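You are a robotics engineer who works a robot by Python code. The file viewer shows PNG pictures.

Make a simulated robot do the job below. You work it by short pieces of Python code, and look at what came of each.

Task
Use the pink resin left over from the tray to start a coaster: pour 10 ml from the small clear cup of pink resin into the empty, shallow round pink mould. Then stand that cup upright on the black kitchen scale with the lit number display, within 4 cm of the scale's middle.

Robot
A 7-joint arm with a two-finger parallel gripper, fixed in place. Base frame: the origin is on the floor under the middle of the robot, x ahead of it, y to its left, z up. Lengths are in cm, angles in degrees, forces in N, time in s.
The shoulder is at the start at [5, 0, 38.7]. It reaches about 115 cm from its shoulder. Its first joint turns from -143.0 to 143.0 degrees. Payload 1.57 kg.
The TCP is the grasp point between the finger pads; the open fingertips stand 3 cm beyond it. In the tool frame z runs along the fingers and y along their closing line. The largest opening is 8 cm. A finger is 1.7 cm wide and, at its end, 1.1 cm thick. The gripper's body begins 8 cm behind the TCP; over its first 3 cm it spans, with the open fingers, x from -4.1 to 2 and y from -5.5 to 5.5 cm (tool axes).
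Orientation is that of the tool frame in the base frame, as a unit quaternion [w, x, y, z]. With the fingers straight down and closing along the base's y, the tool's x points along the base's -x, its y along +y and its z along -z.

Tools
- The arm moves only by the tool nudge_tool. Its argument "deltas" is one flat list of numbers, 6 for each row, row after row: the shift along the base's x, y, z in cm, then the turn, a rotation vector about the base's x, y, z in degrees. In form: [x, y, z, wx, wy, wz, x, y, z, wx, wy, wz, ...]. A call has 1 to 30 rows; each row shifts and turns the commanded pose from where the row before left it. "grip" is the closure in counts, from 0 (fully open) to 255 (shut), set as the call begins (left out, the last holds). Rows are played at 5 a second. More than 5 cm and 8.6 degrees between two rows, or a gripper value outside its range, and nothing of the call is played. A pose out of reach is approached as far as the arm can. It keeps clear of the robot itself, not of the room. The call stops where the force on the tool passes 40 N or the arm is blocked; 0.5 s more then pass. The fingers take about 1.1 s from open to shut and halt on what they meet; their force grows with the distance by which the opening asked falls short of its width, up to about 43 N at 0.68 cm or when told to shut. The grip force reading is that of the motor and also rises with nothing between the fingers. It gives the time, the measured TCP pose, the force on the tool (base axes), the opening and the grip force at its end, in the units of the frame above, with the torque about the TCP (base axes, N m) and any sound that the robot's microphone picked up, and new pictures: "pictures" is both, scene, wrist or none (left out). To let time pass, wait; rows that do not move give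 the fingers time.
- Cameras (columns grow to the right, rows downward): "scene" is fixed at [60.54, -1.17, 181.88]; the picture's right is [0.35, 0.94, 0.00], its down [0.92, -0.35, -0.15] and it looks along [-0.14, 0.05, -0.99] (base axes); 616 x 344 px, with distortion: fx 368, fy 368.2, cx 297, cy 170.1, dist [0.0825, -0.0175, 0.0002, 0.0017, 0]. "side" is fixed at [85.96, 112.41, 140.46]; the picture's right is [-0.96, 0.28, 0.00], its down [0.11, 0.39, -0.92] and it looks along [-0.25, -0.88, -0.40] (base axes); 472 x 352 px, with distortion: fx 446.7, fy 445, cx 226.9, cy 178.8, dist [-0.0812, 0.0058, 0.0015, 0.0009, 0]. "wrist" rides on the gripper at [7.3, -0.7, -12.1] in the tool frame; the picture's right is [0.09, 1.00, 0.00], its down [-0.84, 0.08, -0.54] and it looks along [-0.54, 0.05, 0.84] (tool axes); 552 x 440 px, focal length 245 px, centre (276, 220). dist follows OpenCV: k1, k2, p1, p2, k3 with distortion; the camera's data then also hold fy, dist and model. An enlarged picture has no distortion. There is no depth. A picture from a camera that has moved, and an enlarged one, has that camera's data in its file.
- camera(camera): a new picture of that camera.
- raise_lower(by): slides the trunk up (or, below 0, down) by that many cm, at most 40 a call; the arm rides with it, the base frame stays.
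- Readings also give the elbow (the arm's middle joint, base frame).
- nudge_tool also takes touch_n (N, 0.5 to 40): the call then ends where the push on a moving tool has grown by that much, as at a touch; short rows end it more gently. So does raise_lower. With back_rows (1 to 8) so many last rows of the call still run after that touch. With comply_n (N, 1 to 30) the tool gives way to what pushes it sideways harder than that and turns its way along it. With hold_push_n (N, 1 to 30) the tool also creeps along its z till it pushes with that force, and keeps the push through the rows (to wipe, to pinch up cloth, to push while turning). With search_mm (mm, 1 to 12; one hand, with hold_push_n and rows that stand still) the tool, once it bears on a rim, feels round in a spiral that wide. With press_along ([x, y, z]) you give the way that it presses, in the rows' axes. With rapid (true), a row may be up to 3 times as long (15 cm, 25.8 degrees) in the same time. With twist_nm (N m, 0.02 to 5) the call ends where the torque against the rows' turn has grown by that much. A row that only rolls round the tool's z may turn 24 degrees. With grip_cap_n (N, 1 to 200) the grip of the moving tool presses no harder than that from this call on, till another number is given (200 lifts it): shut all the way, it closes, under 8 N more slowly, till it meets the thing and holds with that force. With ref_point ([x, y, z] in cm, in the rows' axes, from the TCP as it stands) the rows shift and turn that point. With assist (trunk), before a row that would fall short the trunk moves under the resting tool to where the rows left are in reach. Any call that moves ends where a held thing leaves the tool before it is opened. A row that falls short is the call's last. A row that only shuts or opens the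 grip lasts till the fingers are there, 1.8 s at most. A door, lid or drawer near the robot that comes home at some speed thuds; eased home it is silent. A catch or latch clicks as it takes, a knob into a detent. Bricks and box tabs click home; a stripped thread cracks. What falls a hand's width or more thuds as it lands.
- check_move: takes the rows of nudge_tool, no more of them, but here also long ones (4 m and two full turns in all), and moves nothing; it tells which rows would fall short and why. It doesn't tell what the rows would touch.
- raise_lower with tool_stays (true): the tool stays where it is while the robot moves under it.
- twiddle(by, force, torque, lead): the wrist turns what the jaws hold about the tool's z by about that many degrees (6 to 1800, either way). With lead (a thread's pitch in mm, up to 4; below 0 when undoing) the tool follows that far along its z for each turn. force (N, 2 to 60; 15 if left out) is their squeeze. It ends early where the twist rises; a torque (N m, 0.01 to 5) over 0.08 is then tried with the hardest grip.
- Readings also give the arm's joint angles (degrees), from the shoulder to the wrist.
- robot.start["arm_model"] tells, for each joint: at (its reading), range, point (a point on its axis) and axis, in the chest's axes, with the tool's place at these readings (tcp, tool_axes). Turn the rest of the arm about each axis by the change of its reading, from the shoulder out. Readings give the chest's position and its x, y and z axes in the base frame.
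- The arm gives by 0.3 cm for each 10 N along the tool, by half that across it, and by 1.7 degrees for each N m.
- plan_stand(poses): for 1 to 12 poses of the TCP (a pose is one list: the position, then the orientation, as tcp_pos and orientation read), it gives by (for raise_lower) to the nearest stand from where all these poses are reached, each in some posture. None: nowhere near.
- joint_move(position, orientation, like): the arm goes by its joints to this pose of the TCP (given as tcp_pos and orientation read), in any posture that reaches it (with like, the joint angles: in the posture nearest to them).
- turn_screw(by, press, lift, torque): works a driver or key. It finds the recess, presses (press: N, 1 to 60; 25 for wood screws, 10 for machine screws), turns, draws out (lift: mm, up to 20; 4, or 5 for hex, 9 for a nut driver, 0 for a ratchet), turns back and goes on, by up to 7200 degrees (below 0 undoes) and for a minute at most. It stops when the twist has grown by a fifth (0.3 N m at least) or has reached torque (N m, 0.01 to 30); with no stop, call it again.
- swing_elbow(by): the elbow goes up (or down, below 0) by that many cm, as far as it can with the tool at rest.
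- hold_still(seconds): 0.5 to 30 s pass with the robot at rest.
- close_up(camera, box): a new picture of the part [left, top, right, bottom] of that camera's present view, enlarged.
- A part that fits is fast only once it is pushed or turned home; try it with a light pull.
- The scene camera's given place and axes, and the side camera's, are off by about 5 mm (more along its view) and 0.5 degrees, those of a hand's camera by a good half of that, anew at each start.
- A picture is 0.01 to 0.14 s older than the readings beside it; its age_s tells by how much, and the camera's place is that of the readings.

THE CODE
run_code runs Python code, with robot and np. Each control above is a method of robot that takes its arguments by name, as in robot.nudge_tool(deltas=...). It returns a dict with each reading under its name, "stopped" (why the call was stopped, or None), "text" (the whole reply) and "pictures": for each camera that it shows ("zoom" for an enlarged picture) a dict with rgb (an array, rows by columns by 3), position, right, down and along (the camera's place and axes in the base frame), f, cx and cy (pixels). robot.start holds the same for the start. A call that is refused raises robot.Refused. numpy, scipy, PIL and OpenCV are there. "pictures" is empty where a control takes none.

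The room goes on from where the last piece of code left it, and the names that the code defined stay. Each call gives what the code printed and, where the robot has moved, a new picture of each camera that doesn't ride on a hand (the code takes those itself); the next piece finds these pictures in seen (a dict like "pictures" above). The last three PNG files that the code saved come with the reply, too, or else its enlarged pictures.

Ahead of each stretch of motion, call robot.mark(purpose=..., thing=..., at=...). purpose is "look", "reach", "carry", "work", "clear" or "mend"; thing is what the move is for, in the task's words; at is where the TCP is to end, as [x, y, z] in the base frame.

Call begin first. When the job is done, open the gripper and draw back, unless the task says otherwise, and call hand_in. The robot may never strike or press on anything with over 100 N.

Request:
begin()

```text
The code runs in /workdir/runs/start0.
time: 0.0
tcp_pos: [39.62, 1.71, 73.79]
orientation: [0.001, 0.0, 1.0, -0.001]
wrist_force: [-0.7, 1.5, -0.8]
wrist_torque: [-0.02, 0.01, 0.03]
width: 8.01
grasp_force: 0.1
joint angles: [0.0, -1.0, -1.4, 19.4, 3.0, 35.1, 0.6]
elbow: [15.76, 1.33, 100.12]
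trunk travel left (down, up): [-10.7, 10.3]
chest position: [0.06, 0.04, 47.19]
chest axes: [[1.0, 0.0, -0.0004], [0.0, 1.0, -0.0011], [0.0004, 0.0011, 1.0]]
at 0 s; pictures: scene, side
```

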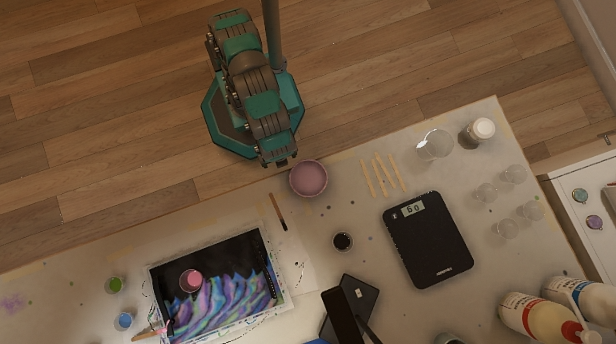

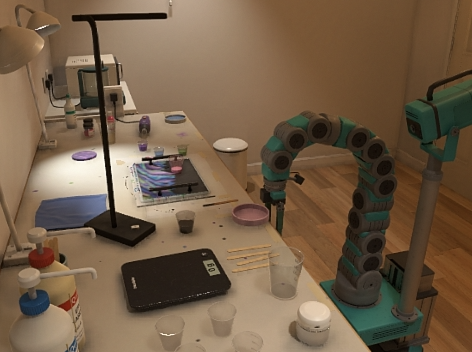

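```python
print(robot.start.keys())
print(robot.start['text'])
print(robot.start['arm_model'])
for k,v in robot.start['pictures'].items():
    print(k, {a:b for a,b in v.items() if a!='rgb'})
from PIL import Image
def save(p,name,scale=1):
    im=Image.fromarray(np.asarray(p['rgb']).astype(np.uint8))
    if scale!=1: im=im.resize((int(im.width*scale),int(im.height*scale)),Image.LANCZOS)
    im.save(name)
r=robot.camera(camera='wrist'); print(r['text'])
save(r['pictures']['wrist'],'w.png',2)
save(robot.start['pictures']['scene'],'s.png',2.5)
save(robot.start['pictures']['side'],'d.png',2.5)
```

```text
dict_keys(['stopped', 'text', 'time', 'tcp_pos', 'orientation', 'wrist_force', 'wrist_torque', 'width', 'grasp_force', 'joint angles', 'elbow', 'trunk travel left (down, up)', 'chest position', 'chest axes', 'pictures', 'arm_model'])
time: 0.0
tcp_pos: [39.62, 1.71, 73.79]
orientation: [0.001, 0.0, 1.0, -0.001]
wrist_force: [-0.7, 1.5, -0.8]
wrist_torque: [-0.02, 0.01, 0.03]
width: 8.01
grasp_force: 0.1
joint angles: [0.0, -1.0, -1.4, 19.4, 3.0, 35.1, 0.6]
elbow: [15.76, 1.33, 100.12]
trunk travel left (down, up): [-10.7, 10.3]
chest position: [0.06, 0.04, 47.19]
chest axes: [[1.0, 0.0, -0.0004], [0.0, 1.0, -0.0011], [0.0004, 0.0011, 1.0]]
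{'at': [0.05, -1.0, -1.45, 19.4, 2.99, 35.12, 0.61], 'range': [[-141.0, 141.0], [-24.0, 37.0], [-36.0, 36.0], [-17.0, 37.0], [-164.0, 164.0], [-39.0, 39.0], [-172.0, 172.0]], 'point': [[4.98, -0.04, -8.47], [4.6, -0.06, 14.42], [3.84, 0.1, 28.79], [15.61, 1.25, 52.8], [22.55, 1.32, 54.71], [39.55, 1.5, 48.07], [39.56, 1.51, 42.07]], 'axis': [[0.0004, 0.0011, -1.0], [0.0024, 3.0, 0.0032], [1.9972, -0.0017, 0.1055], [0.0138, 3.9951, -0.1972], [0.9641, 0.0098, 0.2655], [-0.0313, 2.9998, 0.0031], [0.0004, 0.001, -1.0]], 'slides': [False, False, False, False, False, False, False], 'tcp': [39.56, 1.52, 26.57], 'tool_axes': [[-1.0, 0.0002, -0.0004], [0.0002, 1.0, 0.001], [0.0004, 0.001, -1.0]]}
scene {'position': array([ 60.54,  -1.17, 181.88]), 'right': array([0.3525, 0.9358, 0.    ]), 'down': array([ 0.9245, -0.3482, -0.1549]), 'along': array([-0.1449,  0.0546, -0.9879]), 'f': 368.0, 'cx': 297.0, 'cy': 170.1, 'fy': 368.2, 'dist': array([ 0.0825, -0.0175,  0.0002,  0.0017,  0.    ]), 'model': 'radial', 'age_s': 0.067}
wrist {'position': array([32.46,  1.02, 85.75]), 'right': array([-9.160e-02,  9.958e-01, -8.000e-04]), 'down': array([0.8365, 0.0774, 0.5425]), 'along': array([ 0.5402,  0.049 , -0.8401]), 'f': 244.9, 'cx': 276.0, 'cy': 220.0, 'age_s': 0.043}
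side {'position': array([ 85.96, 112.41, 140.46]), 'right': array([-0.9607,  0.2777,  0.    ]), 'down': array([ 0.1119,  0.3871, -0.9152]), 'along': array([-0.2542, -0.8792, -0.4029]), 'f': 446.7, 'cx': 226.9, 'cy': 178.8, 'fy': 445.0, 'dist': array([-0.0812,  0.0058,  0.0015,  0.0009,  0.    ]), 'model': 'radial', 'age_s': 0.09}
taken
at 0 s; pictures: w.png, s.png, d.png
```

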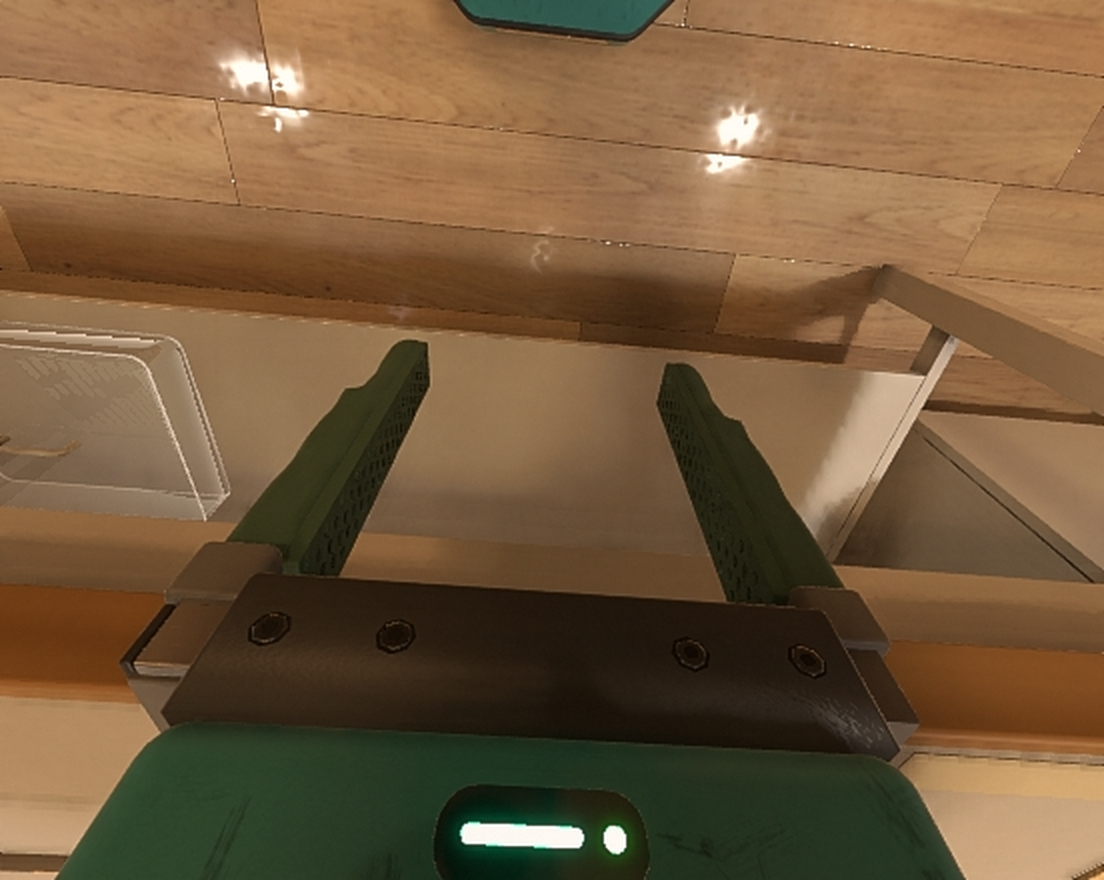

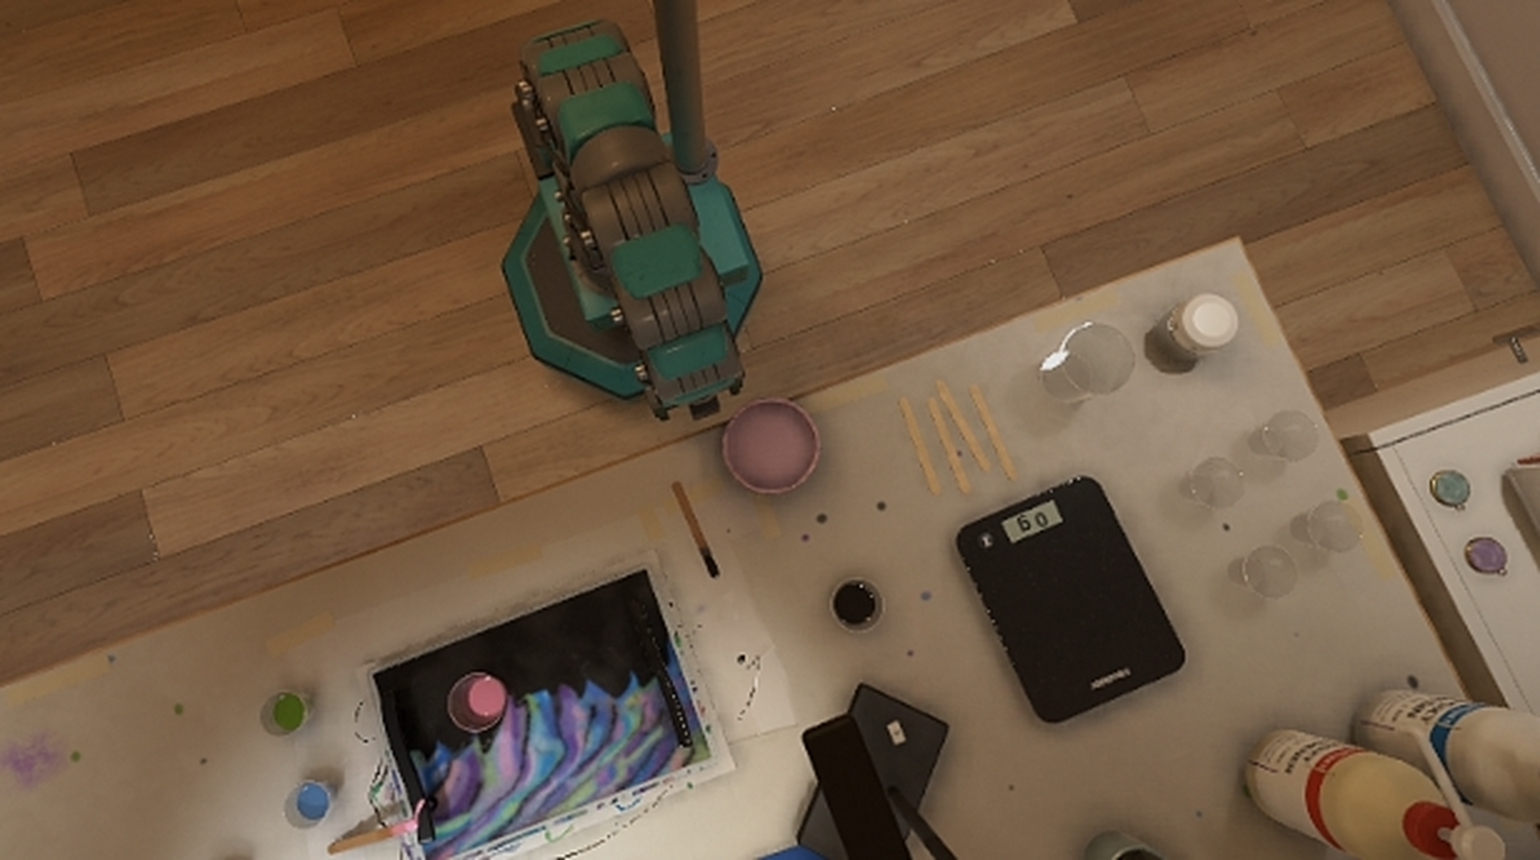

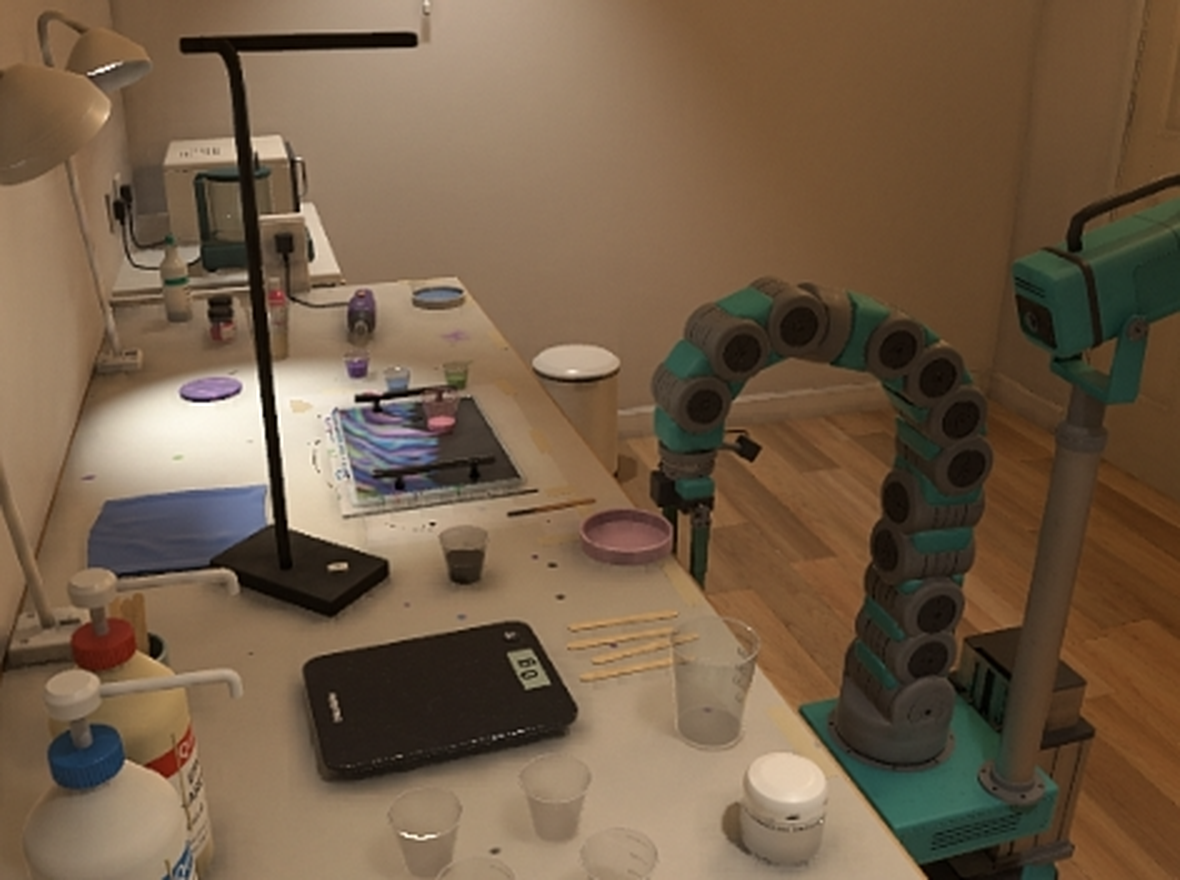

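```python
import cv2
Z={}
def zoom(cam,box,name):
    r=robot.close_up(camera=cam,box=box)
    p=r['pictures']['zoom']; Z[name]=p
    print(name,p['rgb'].shape,{a:b for a,b in p.items() if a!='rgb'})
    save(p,name+'.png',2)
    return p
zoom('scene',[150,250,240,310],'cup_s')
zoom('side',[146,140,206,185],'cup_d')
zoom('side',[220,190,280,235],'mould_d')
```

```text
cup_s (346, 616, 3) {'position': array([ 60.54,  -1.17, 181.88]), 'right': array([0.3525, 0.9358, 0.    ]), 'down': array([ 0.9245, -0.3482, -0.1549]), 'along': array([-0.1449,  0.0546, -0.9879]), 'f': 2146.2, 'cx': 895.1, 'cy': -458.9, 'age_s': 0.067}
cup_d (351, 472, 3) {'position': array([ 85.96, 112.41, 140.46]), 'right': array([-0.9607,  0.2777,  0.    ]), 'down': array([ 0.1119,  0.3871, -0.9152]), 'along': array([-0.2542, -0.8792, -0.4029]), 'f': 3452.1, 'cx': 630.5, 'cy': 302.6, 'age_s': 0.09}
mould_d (351, 472, 3) {'position': array([ 85.96, 112.41, 140.46]), 'right': array([-0.9607,  0.2777,  0.    ]), 'down': array([ 0.1119,  0.3871, -0.9152]), 'along': array([-0.2542, -0.8792, -0.4029]), 'f': 3465.3, 'cx': 56.5, 'cy': -87.3, 'age_s': 0.09}
at 0 s; pictures: cup_s.png, cup_d.png, mould_d.png
```

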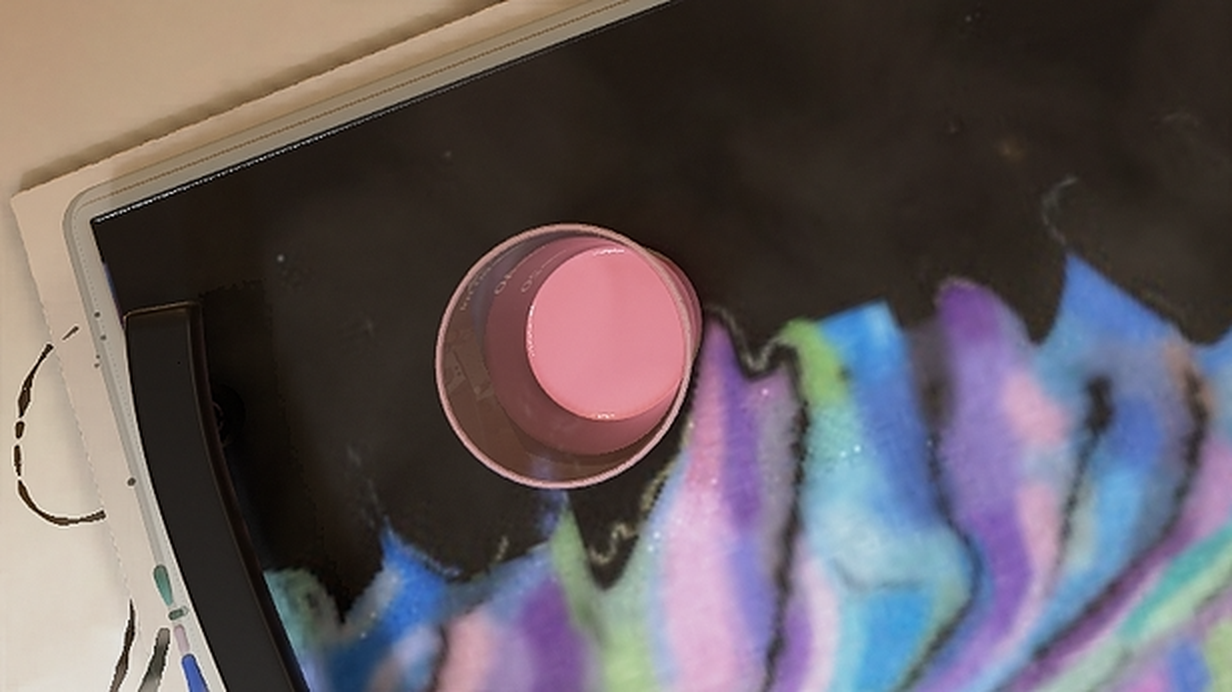

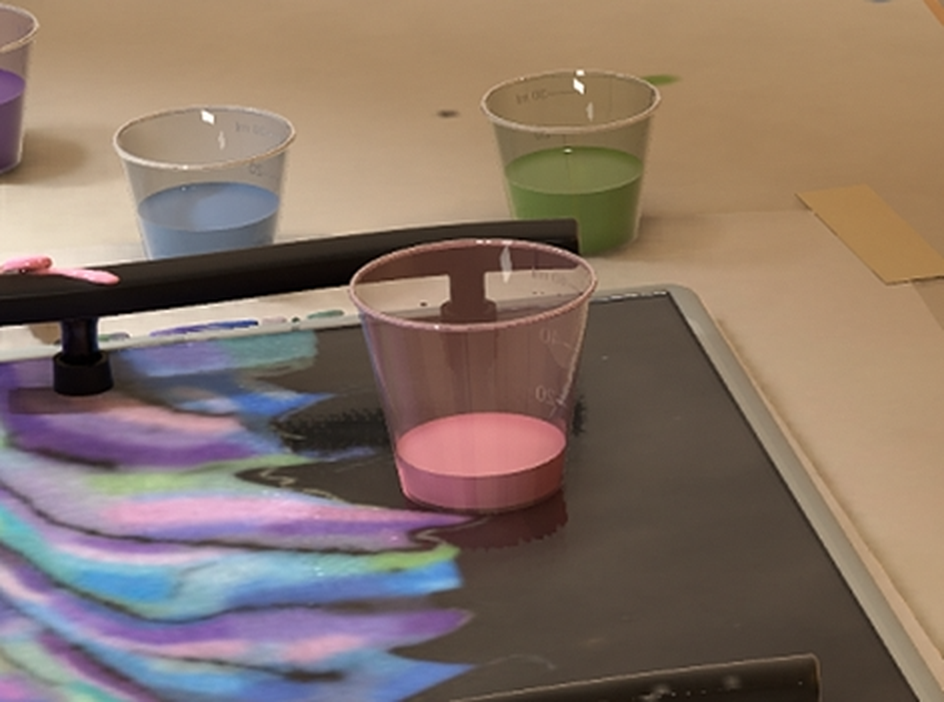

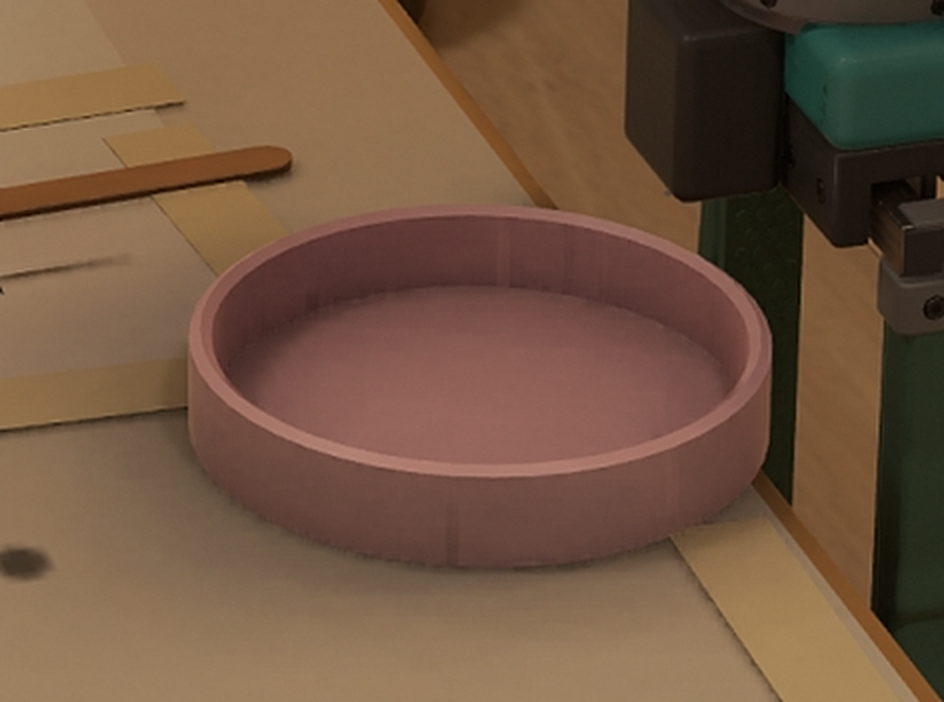

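```python
zoom('scene',[260,148,360,208],'mould_s')
zoom('scene',[345,185,525,295],'scale_s')
zoom('side',[110,235,240,325],'scale_d')
```

```text
mould_s (346, 616, 3) {'position': array([ 60.54,  -1.17, 181.88]), 'right': array([0.3525, 0.9358, 0.    ]), 'down': array([ 0.9245, -0.3482, -0.1549]), 'along': array([-0.1449,  0.0546, -0.9879]), 'f': 2126.3, 'cx': 233.2, 'cy': 127.7, 'age_s': 0.067}
scale_s (346, 616, 3) {'position': array([ 60.54,  -1.17, 181.88]), 'right': array([0.3525, 0.9358, 0.    ]), 'down': array([ 0.9245, -0.3482, -0.1549]), 'along': array([-0.1449,  0.0546, -0.9879]), 'f': 1170.2, 'cx': -119.1, 'cy': -46.1, 'age_s': 0.067}
scale_d (351, 472, 3) {'position': array([ 85.96, 112.41, 140.46]), 'right': array([-0.9607,  0.2777,  0.    ]), 'down': array([ 0.1119,  0.3871, -0.9152]), 'along': array([-0.2542, -0.8792, -0.4029]), 'f': 1600.0, 'cx': 424.9, 'cy': -192.2, 'age_s': 0.09}
at 0 s; pictures: mould_s.png, scale_s.png, scale_d.png
```

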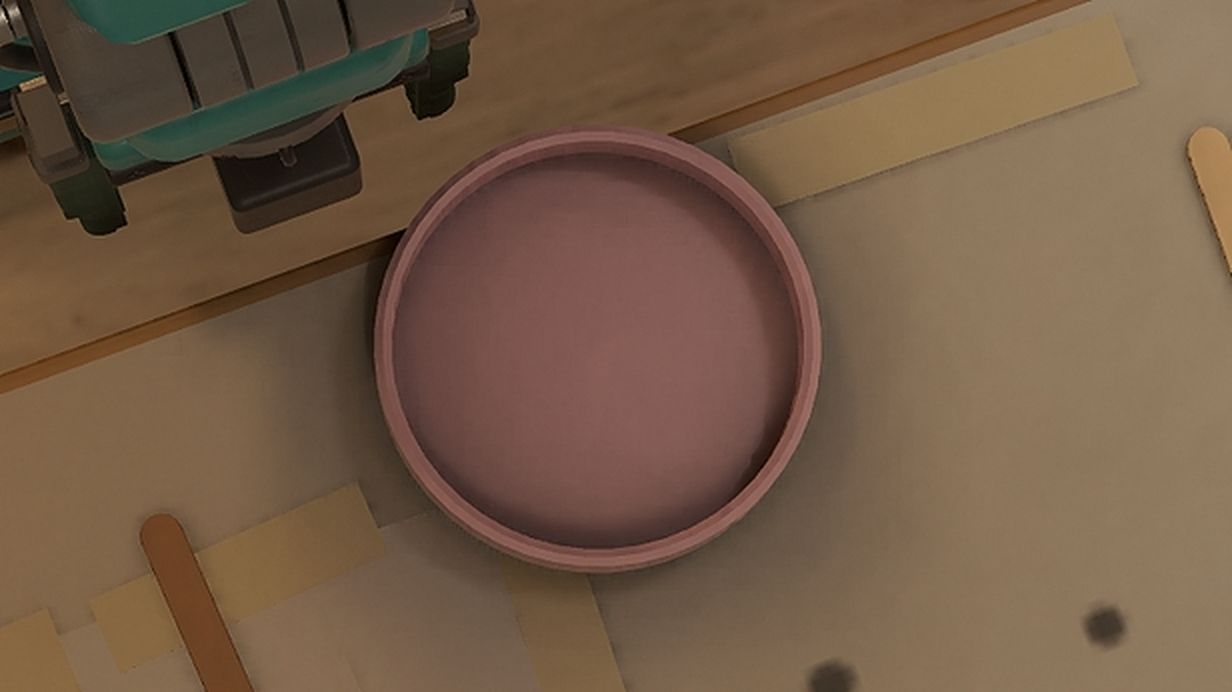

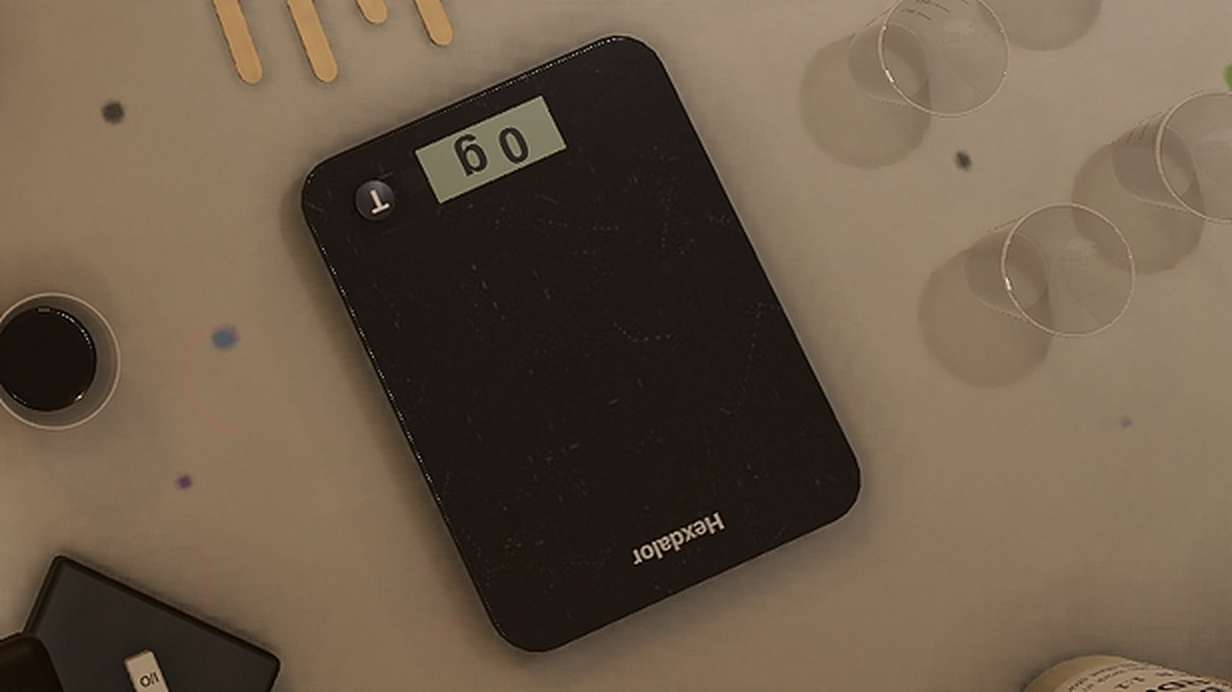

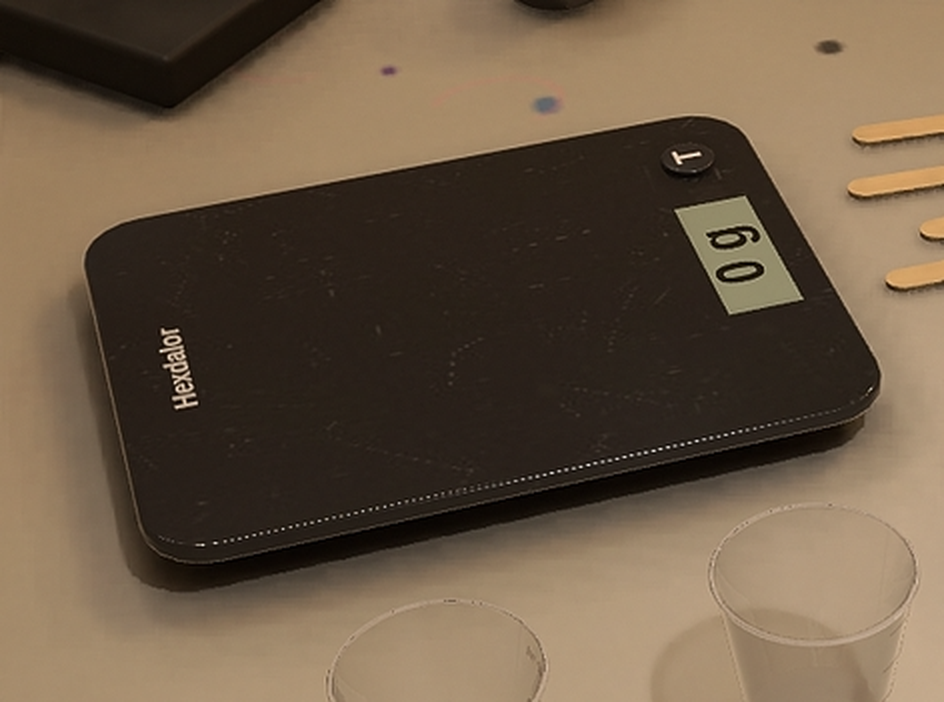

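```python
def ray(p,u,v):
    if 'dist' in p:
        K=np.array([[p['f'],0,p['cx']],[0,p['fy'],p['cy']],[0,0,1]])
        x,y=cv2.undistortPoints(np.array([[[u,v]]],float),K,np.array(p['dist']))[0,0]
    else:
        x=(u-p['cx'])/p['f']; y=(v-p['cy'])/p['f']
    d=np.array(p['along'])+x*np.array(p['right'])+y*np.array(p['down'])
    return np.array(p['position'],float),d/np.linalg.norm(d)
def tri(*rs):
    A=np.zeros((3,3));b=np.zeros(3)
    for o,d in rs:
        M=np.eye(3)-np.outer(d,d);A+=M;b+=M@o
    X=np.linalg.solve(A,b)
    e=[np.linalg.norm((np.eye(3)-np.outer(d,d))@(X-o)) for o,d in rs]
    return X.round(2),np.round(e,2)
def onz(r,z):
    o,d=r; return o+d*(z-o[2])/d[2]
def proj(p,X):
    X=np.atleast_2d(X)-np.array(p['position'])
    x=X@np.array(p['right']);y=X@np.array(p['down']);z=X@np.array(p['along'])
    if 'dist' in p:
        K=np.array([[p['f'],0,p['cx']],[0,p['fy'],p['cy']],[0,0,1]])
        return cv2.projectPoints(np.c_[x,y,z],np.zeros(3),np.zeros(3),K,np.array(p['dist']))[0][:,0]
    return np.c_[p['cx']+p['f']*x/z,p['cy']+p['f']*y/z]
def R2(n,u,v): return ray(Z[n],u/2,v/2)
pairs={
'cup rim':(('cup_s',565,356),('cup_d',473,284)),
'cup liquid':(('cup_s',612,333),('cup_d',481,444)),
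'mould rim':(('mould_s',598,352),('mould_d',480,336)),
'T':(('scale_s',377,201),('scale_d',688,157)),
'disp1':(('scale_s',416,151),('scale_d',745,196)),
'disp2':(('scale_s',543,96),('scale_d',803,300)),
'disp3':(('scale_s',566,147),('scale_d',730,314)),
'disp4':(('scale_s',440,203),('scale_d',675,209)),
'blue spot':(('scale_s',224,338),('scale_d',546,104)),
'purple spot':(('scale_s',184,482),('scale_d',389,71)),
'black spot':(('scale_s',113,112),('scale_d',829,47)),
'tray corner':(('cup_s',92,220),('cup_d',668,292)),
'handle end':(('cup_s',160,307),('cup_d',577,224)),
}
for k,(a,b) in pairs.items(): print(k,*tri(R2(*a),R2(*b)))
S=robot.start['pictures']['scene'];D=robot.start['pictures']['side']
print('lamp head end',tri(ray(S,828/2.5,722/2.5),ray(D,415/2.5,38/2.5)))
print('lamp switch',tri(ray(S,896/2.5,733/2.5),ray(D,337/2.5,567/2.5)))
print('lamp pole',tri(ray(S,895/2.5,793/2.5),ray(D,285/2.5,567/2.5)))
zoom('side',[240,160,330,240],'hand_d')
zoom('scene',[290,255,420,344],'lamp_s')
zoom('side',[50,0,200,110],'lamp_d')
```

```text
cup rim [ 63.06 -30.74  84.96] [0.18 0.18]
cup liquid [ 63.06 -30.76  81.09] [0.19 0.19]
mould rim [48.73  6.62 80.95] [0.32 0.32]
T [66.53 24.56 81.33] [0.37 0.37]
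disp1 [65.19 27.01 81.12] [0.35 0.35]
disp2 [64.92 33.05 81.16] [0.38 0.38]
disp3 [67.26 33.1  81.15] [0.38 0.38]
disp4 [67.57 27.1  81.13] [0.37 0.37]
blue spot [69.78 16.63 79.13] [0.33 0.33]
purple spot [74.78 12.72 79.03] [0.35 0.35]
black spot [59.1  15.79 79.14] [0.28 0.28]
tray corner [ 56.53 -41.51  80.05] [0.12 0.12]
handle end [ 59.01 -39.58  82.77] [0.1 0.1]
lamp head end (array([ 68.86,   0.2 , 133.99]), array([0.12, 0.12]))
lamp switch (array([81.25,  7.89, 81.91]), array([0.33, 0.33]))
lamp pole (array([86.6 ,  5.58, 81.5 ]), array([0.38, 0.38]))
hand_d (351, 472, 3) {'position': array([ 85.96, 112.41, 140.46]), 'right': array([-0.9607,  0.2777,  0.    ]), 'down': array([ 0.1119,  0.3871, -0.9152]), 'along': array([-0.2542, -0.8792, -0.4029]), 'f': 1940.5, 'cx': -17.5, 'cy': 82.5, 'age_s': 0.09}
lamp_s (346, 616, 3) {'position': array([ 60.54,  -1.17, 181.88]), 'right': array([0.3525, 0.9358, 0.    ]), 'down': array([ 0.9245, -0.3482, -0.1549]), 'along': array([-0.1449,  0.0546, -0.9879]), 'f': 1462.8, 'cx': 80.9, 'cy': -332.7, 'age_s': 0.067}
lamp_d (351, 472, 3) {'position': array([ 85.96, 112.41, 140.46]), 'right': array([-0.9607,  0.2777,  0.    ]), 'down': array([ 0.1119,  0.3871, -0.9152]), 'along': array([-0.2542, -0.8792, -0.4029]), 'f': 1353.5, 'cx': 552.9, 'cy': 560.6, 'age_s': 0.09}
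at 0 s; pictures: hand_d.png, lamp_s.png, lamp_d.png
```

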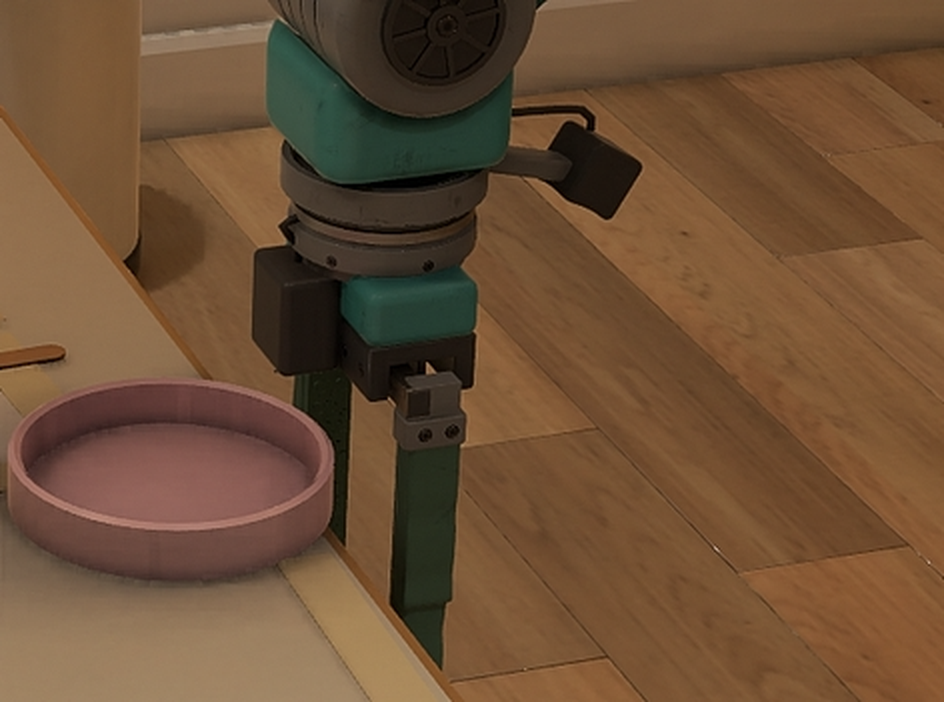

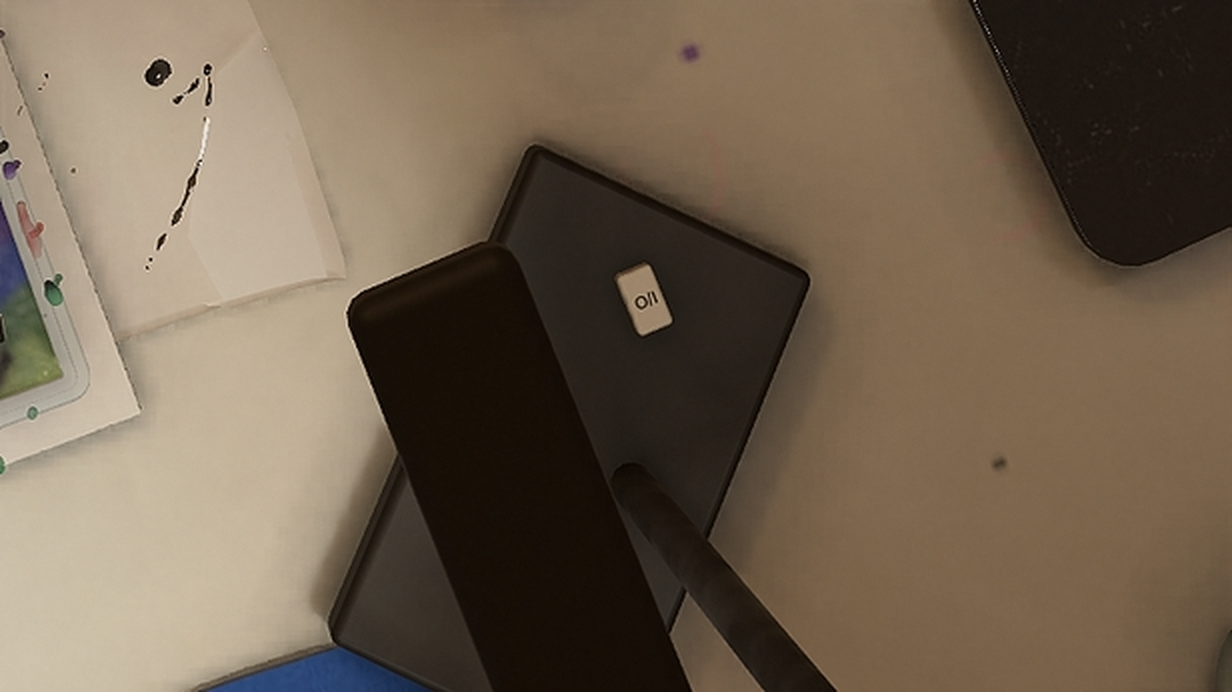

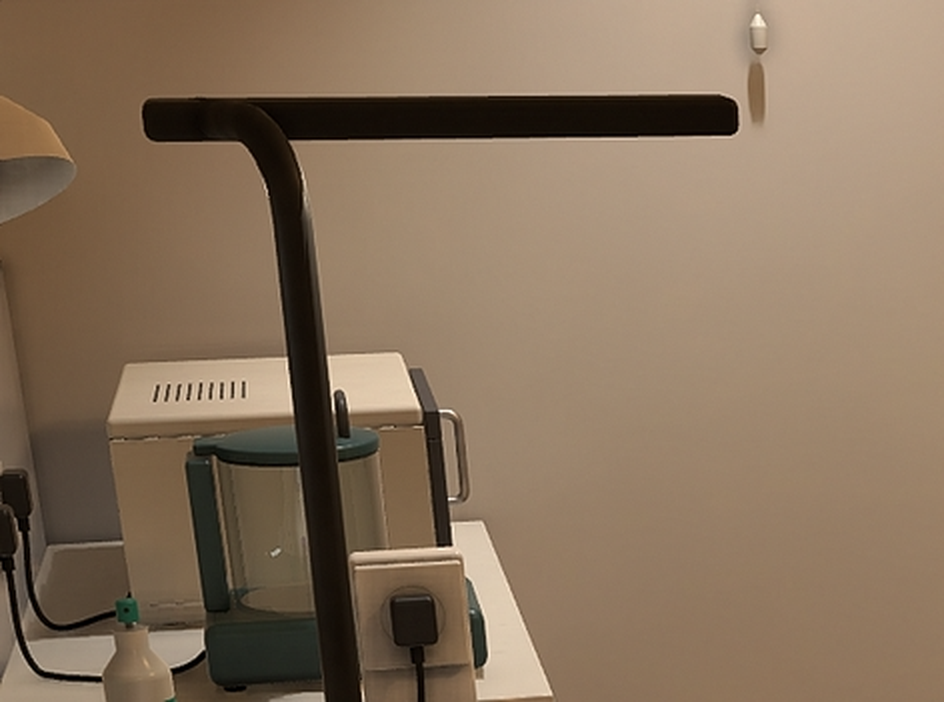

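```python
from scipy.spatial.transform import Rotation as Ro, Slerp
from scipy.optimize import least_squares
def Rx(a): return Ro.from_euler('x',a,degrees=True).as_matrix()
def Ry(a): return Ro.from_euler('y',a,degrees=True).as_matrix()
def Rz(a): return Ro.from_euler('z',a,degrees=True).as_matrix()
def fk(q,dz=0):
    p=np.array([5.04,0,47.22+dz]);R=Rz(-q[0]);pts=[p.copy()]
    def adv(L):
        nonlocal p
        p=p+R[:,2]*L;pts.append(p.copy())
    for i in range(3): R=R@Ry(q[1]);adv(7.2)
    for i in range(2): R=R@Rx(q[2]);adv(7.2)
    for i in range(4): R=R@Ry(q[3]);adv(7.2)
    R=R@Rz(q[4]);adv(6.3)
    for L in (7.2,7.2,6.0): R=R@Ry(q[5]);adv(L)
    R=R@Rz(q[6]);adv(15.5)
    return p,R,np.array(pts)
q0=np.array(robot.start['arm_model']['at']);lim=np.array(robot.start['arm_model']['range'])
print(fk(q0)[:2])
def ik(p,R,qs,dz=0,w=0.02):
    W=np.array([1,3,2,4,1,3,1.])
    def f(q):
        a,b,_=fk(q,dz)
        return np.r_[a-p,Ro.from_matrix(b@R.T).as_rotvec()*30,w*0.2*W*(q-qs)]
    s=least_squares(f,np.clip(qs,lim[:,0]+.01,lim[:,1]-.01),bounds=(lim[:,0],lim[:,1]))
    return s.x,np.linalg.norm(s.fun[:6])
def Rtool(az,pitch): # pitch = degrees below horizontal, camera on the underside
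    return Rz(az)@Ry(90+pitch)
def quat(R):
    x,y,z,w=Ro.from_matrix(R).as_quat();return [w,x,y,z]
def Rq(q): return Ro.from_quat([q[1],q[2],q[3],q[0]]).as_matrix()
def follow(keys,q,n=6,dz=0):
    for (pa,Ra),(pb,Rb) in zip(keys[:-1],keys[1:]):
        sl=Slerp([0,1],Ro.from_matrix([Ra,Rb]));em=0
        for t in np.linspace(0,1,n+1)[1:]:
            q,e=ik(np.array(pa)*(1-t)+np.array(pb)*t,sl(t).as_matrix(),q,dz);em=max(em,e)
        print(np.round(pb,1),q.round(0),round(em,2))
    return q
for beta in (-70,-90,-115):
    print('beta',beta)
    keys=[([39.6,1.7,73.8],Rtool(0,90)),([39.6,0,88],Rtool(0,85)),([57,-25,90],Rtool(-45,45)),([62,-30,83.5],Rtool(-45,45)),([60,-27,92],Rtool(-45,45)),
      ([48.7,10,90],Rtool(beta*0.8,60)),([48.7,9,89],Rtool(beta,105)),([48.7,8,88],Rtool(beta,140)),([48.7,8,88],Rtool(beta,175)),([48.7,9,89],Rtool(beta,105)),([55,16,92],Rtool(beta/2,50)),([72,30,85],Rtool(0,45))]
    follow(keys,q0)
for u,v in [(0,395),(370,265),(700,145),(1090,3)]: print(onz(R2('mould_s',u,v),79.1))
print('scale', [onz(R2('scale_s',u,v),81.15).round(1) for u,v in [(290,175),(645,20),(875,500),(518,664)]])
for n,(u,v,z) in dict(h2a=(640,590,83),h2b=(690,745,83),black=(857,605,84),big=(1098,358,89),jar=(1208,320,85),green=(286,711,83),stick=(678,484,79.3)).items(): print(n,onz(ray(S,u/2.5,v/2.5),z).round(1))
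```

```text
(array([39.63786897,  1.59793979, 73.77094971]), array([[-9.99999864e-01,  3.14729112e-04,  4.15666593e-04],
       [ 3.14634827e-04,  9.99999925e-01, -2.26876097e-04],
       [-4.15737966e-04, -2.26745283e-04, -9.99999888e-01]]))
beta -70
[39.6  0.  88. ] [-0. -1.  0. 14. -0. 39.  0.] 4.39
[ 57 -25  90] [ 24.   4.  -4.  12. -10.  27.  23.] 2.25
[ 62.  -30.   83.5] [ 26.   6.  -3.  13. -11.  23.  23.] 0.0
[ 60 -27  92] [ 24.   7.  -3.   7. -12.  30.  21.] 0.0
[48.7 10.  90. ] [-15.   4.  -8.   9. -16.  39.  65.] 3.44
[48.7  9.  89. ] [-12.   3.   5.  11.   7.  39.  85.] 8.52
[48.7  8.  88. ] [-15.   4.  17.  12.  21.  39.  92.] 8.48
[48.7  8.  88. ] [-22.   5.  30.  13.  33.  39.  97.] 6.79
[48.7  9.  89. ] [-12.   3.   5.  11.   7.  39.  85.] 8.52
[55 16 92] [-44.   8.   1.   4. -47.  39.  49.] 8.05
[72 30 85] [-36.  17.   1.  -3. -25.  33.  21.] 0.02
beta -90
[39.6  0.  88. ] [-0. -1.  0. 14. -0. 39.  0.] 4.39
[ 57 -25  90] [ 24.   4.  -4.  12. -10.  27.  23.] 2.25
[ 62.  -30.   83.5] [ 26.   6.  -3.  13. -11.  23.  23.] 0.0
[ 60 -27  92] [ 24.   7.  -3.   7. -12.  30.  21.] 0.0
[48.7 10.  90. ] [-13.   4.  -9.  10. -16.  39.  79.] 6.39
[48.7  9.  89. ] [-12.   3.   5.  10.   7.  39. 104.] 7.69
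[48.7  8.  88. ] [ -9.   4.  15.  11.  25.  39. 104.] 5.7
[48.7  8.  88. ] [-9.  3. 26. 17. 34. 33. 95.] 0.37
[48.7  9.  89. ] [-12.   3.   5.  10.   7.  39. 104.] 6.49
[55 16 92] [-43.   8.  -0.   6. -48.  39.  58.] 7.04
[72 30 85] [-37.  17.   1.  -3. -26.  33.  20.] 0.94
beta -115
[39.6  0.  88. ] [-0. -1.  0. 14. -0. 39.  0.] 4.39
[ 57 -25  90] [ 24.   4.  -4.  12. -10.  27.  23.] 2.25
[ 62.  -30.   83.5] [ 26.   6.  -3.  13. -11.  23.  23.] 0.0
[ 60 -27  92] [ 24.   7.  -3.   7. -12.  30.  21.] 0.0
[48.7 10.  90. ] [-10.   3. -10.  11. -13.  39.  96.] 10.34
[48.7  9.  89. ] [-11.   3.   4.  10.   7.  39. 128.] 10.15
[48.7  8.  88. ] [ -7.  -0.  13.  16.  17.  31. 121.] 2.65
[48.7  8.  88. ] [ -0.  -3.  29.  24.  24.  20. 100.] 0.0
[48.7  9.  89. ] [-11.   3.   4.  10.   7.  39. 128.] 4.25
[55 16 92] [-38.   8.  -2.   7. -46.  39.  69.] 7.54
[72 30 85] [-37.  17.   1.  -3. -25.  33.  20.] 3.06
[44.6816666  -7.32482072 79.1       ]
[44.85611161  2.22054925 79.1       ]
[44.9187157  10.84796766 79.1       ]
[44.98916715 21.14507312 79.1       ]
scale [array([64.6, 21.5, 81.2]), array([63.8, 38.4, 81.2]), array([85.7, 39.2, 81.2]), array([86.5, 22.6, 81.2])]
h2a [ 58.7 -12.   83. ]
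h2b [ 75.1 -12.4  83. ]
black [68.1  8.7 84. ]
big [53.2 40.3 89. ]
jar [53.2 54.4 85. ]
green [ 57.1 -49.4  83. ]
stick [49.2 -4.6 79.3]
at 0 s; pictures: none, as the robot has not moved
```

```python
for beta in (-70,-90,-105,-120):
    print('beta',beta)
    keys=[([39.6,1.7,83.8],Rtool(0,90)),([39.6,0,88],Rtool(0,85)),([57,-25,90],Rtool(-45,45)),([62,-30,83.5],Rtool(-45,45)),([60,-27,92],Rtool(-45,45)),
      ([48.7,10,90],Rtool(beta*0.8,60)),([48.7,9,89],Rtool(beta,105)),([48.7,8,88],Rtool(beta,140)),([48.7,8,88],Rtool(beta,175)),([48.7,9,89],Rtool(beta,105)),([55,16,92],Rtool(beta/2,50)),([72,30,85],Rtool(0,45))]
    follow(keys,q0,dz=10)
r=robot.check_move(deltas=[0,0,5,0,0,0,0,0,5,0,0,0,0,0,5,0,0,0]);print(r)
```

```text
beta -70
[39.6  0.  88. ] [ 2. -1. -1. 18.  2. 36. -1.] 0.0
[ 57 -25  90] [24.  2. -5. 19. -9. 19. 28.] 0.0
[ 62.  -30.   83.5] [27.  5. -5. 19. -9. 16. 28.] 0.0
[ 60 -27  92] [25.  4. -5. 16. -9. 21. 26.] 0.0
[48.7 10.  90. ] [  1.   2. -16.  13.   5.  36.  65.] 0.0
[48.7  9.  89. ] [-10.   5.   5.  12.   7.  39.  82.] 2.34
[48.7  8.  88. ] [-8.  6. 16. 14. 20. 39. 81.] 2.63
[48.7  8.  88. ] [-13.   7.  29.  16.  30.  39.  82.] 2.58
[48.7  9.  89. ] [-10.   5.   5.  12.   7.  39.  82.] 2.71
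[55 16 92] [-19.   4. -10.  13. -14.  31.  59.] 1.8
[72 30 85] [-21.  11.  -7.  10. -12.  22.  34.] 0.0
beta -90
[39.6  0.  88. ] [ 2. -1. -1. 18.  2. 36. -1.] 0.0
[ 57 -25  90] [24.  2. -5. 19. -9. 19. 28.] 0.0
[ 62.  -30.   83.5] [27.  5. -5. 19. -9. 16. 28.] 0.0
[ 60 -27  92] [25.  4. -5. 16. -9. 21. 26.] 0.0
[48.7 10.  90. ] [-15.   5.  -9.  12. -14.  39.  85.] 0.69
[48.7  9.  89. ] [-10.   5.   4.  12.   7.  39. 101.] 1.4
[48.7  8.  88. ] [-6.  3. 16. 16. 18. 34. 94.] 0.0
[48.7  8.  88. ] [-1.  4. 29. 21. 28. 31. 82.] 0.0
[48.7  9.  89. ] [-10.   5.   4.  12.   7.  39. 101.] 0.32
[55 16 92] [-21.   6. -10.  11. -20.  35.  67.] 0.83
[72 30 85] [-23.  11.  -6.  11. -15.  22.  35.] 0.0
beta -105
[39.6  0.  88. ] [ 2. -1. -1. 18.  2. 36. -1.] 0.0
[ 57 -25  90] [24.  2. -5. 19. -9. 19. 28.] 0.0
[ 62.  -30.   83.5] [27.  5. -5. 19. -9. 16. 28.] 0.0
[ 60 -27  92] [25.  4. -5. 16. -9. 21. 26.] 0.0
[48.7 10.  90. ] [-15.   5.  -9.  12. -14.  39.  96.] 3.06
[48.7  9.  89. ] [-10.   4.   4.  13.   6.  37. 116.] 2.95
[48.7  8.  88. ] [ -3.   0.  17.  20.  15.  29. 104.] 0.0
[48.7  8.  88. ] [ 6.  0. 32. 26. 22. 23. 85.] 0.0
[48.7  9.  89. ] [-10.   4.   4.  13.   7.  37. 115.] 0.0
[55 16 92] [-29.   8.  -6.  10. -31.  37.  74.] 1.08
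[72 30 85] [-32.  11.  -1.  11. -23.  22.  36.] 0.0
beta -120
[39.6  0.  88. ] [ 2. -1. -1. 18.  2. 36. -1.] 0.0
[ 57 -25  90] [24.  2. -5. 19. -9. 19. 28.] 0.0
[ 62.  -30.   83.5] [27.  5. -5. 19. -9. 16. 28.] 0.0
[ 60 -27  92] [25.  4. -5. 16. -9. 21. 26.] 0.0
[48.7 10.  90. ] [-14.   5.  -9.  13. -13.  39. 107.] 5.41
[48.7  9.  89. ] [-10.   3.   3.  14.   5.  36. 130.] 4.77
[48.7  8.  88. ] [ -2.  -2.  16.  23.  12.  23. 116.] 0.0
[48.7  8.  88. ] [14. -2. 36. 30. 17. 15. 90.] 0.0
[48.7  9.  89. ] [-10.   3.   3.  14.   6.  36. 130.] 0.0
[55 16 92] [-34.   9.  -4.   9. -37.  39.  79.] 2.0
[72 30 85] [-36.  11.   2.  11. -29.  22.  36.] 0.0
{'stopped': None, 'text': 'would fall short: row 2, 3 (row 2: joint 6 at its end (1 is at the shoulder); short by 4.7 cm and 0.0 degrees; the last pose is in reach with the trunk moved by 10.0 cm; with assist the robot looks for a place from which the rows are in reach)', 'would fall short': 'row 2, 3 (row 2: joint 6 at its end (1 is at the shoulder); short by 4.7 cm and 0.0 degrees; the last pose is in reach with the trunk moved by 10.0 cm; with assist the robot looks for a place from which the rows are in reach)', 'pictures': {}}
at 0 s; pictures: scene, side
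```

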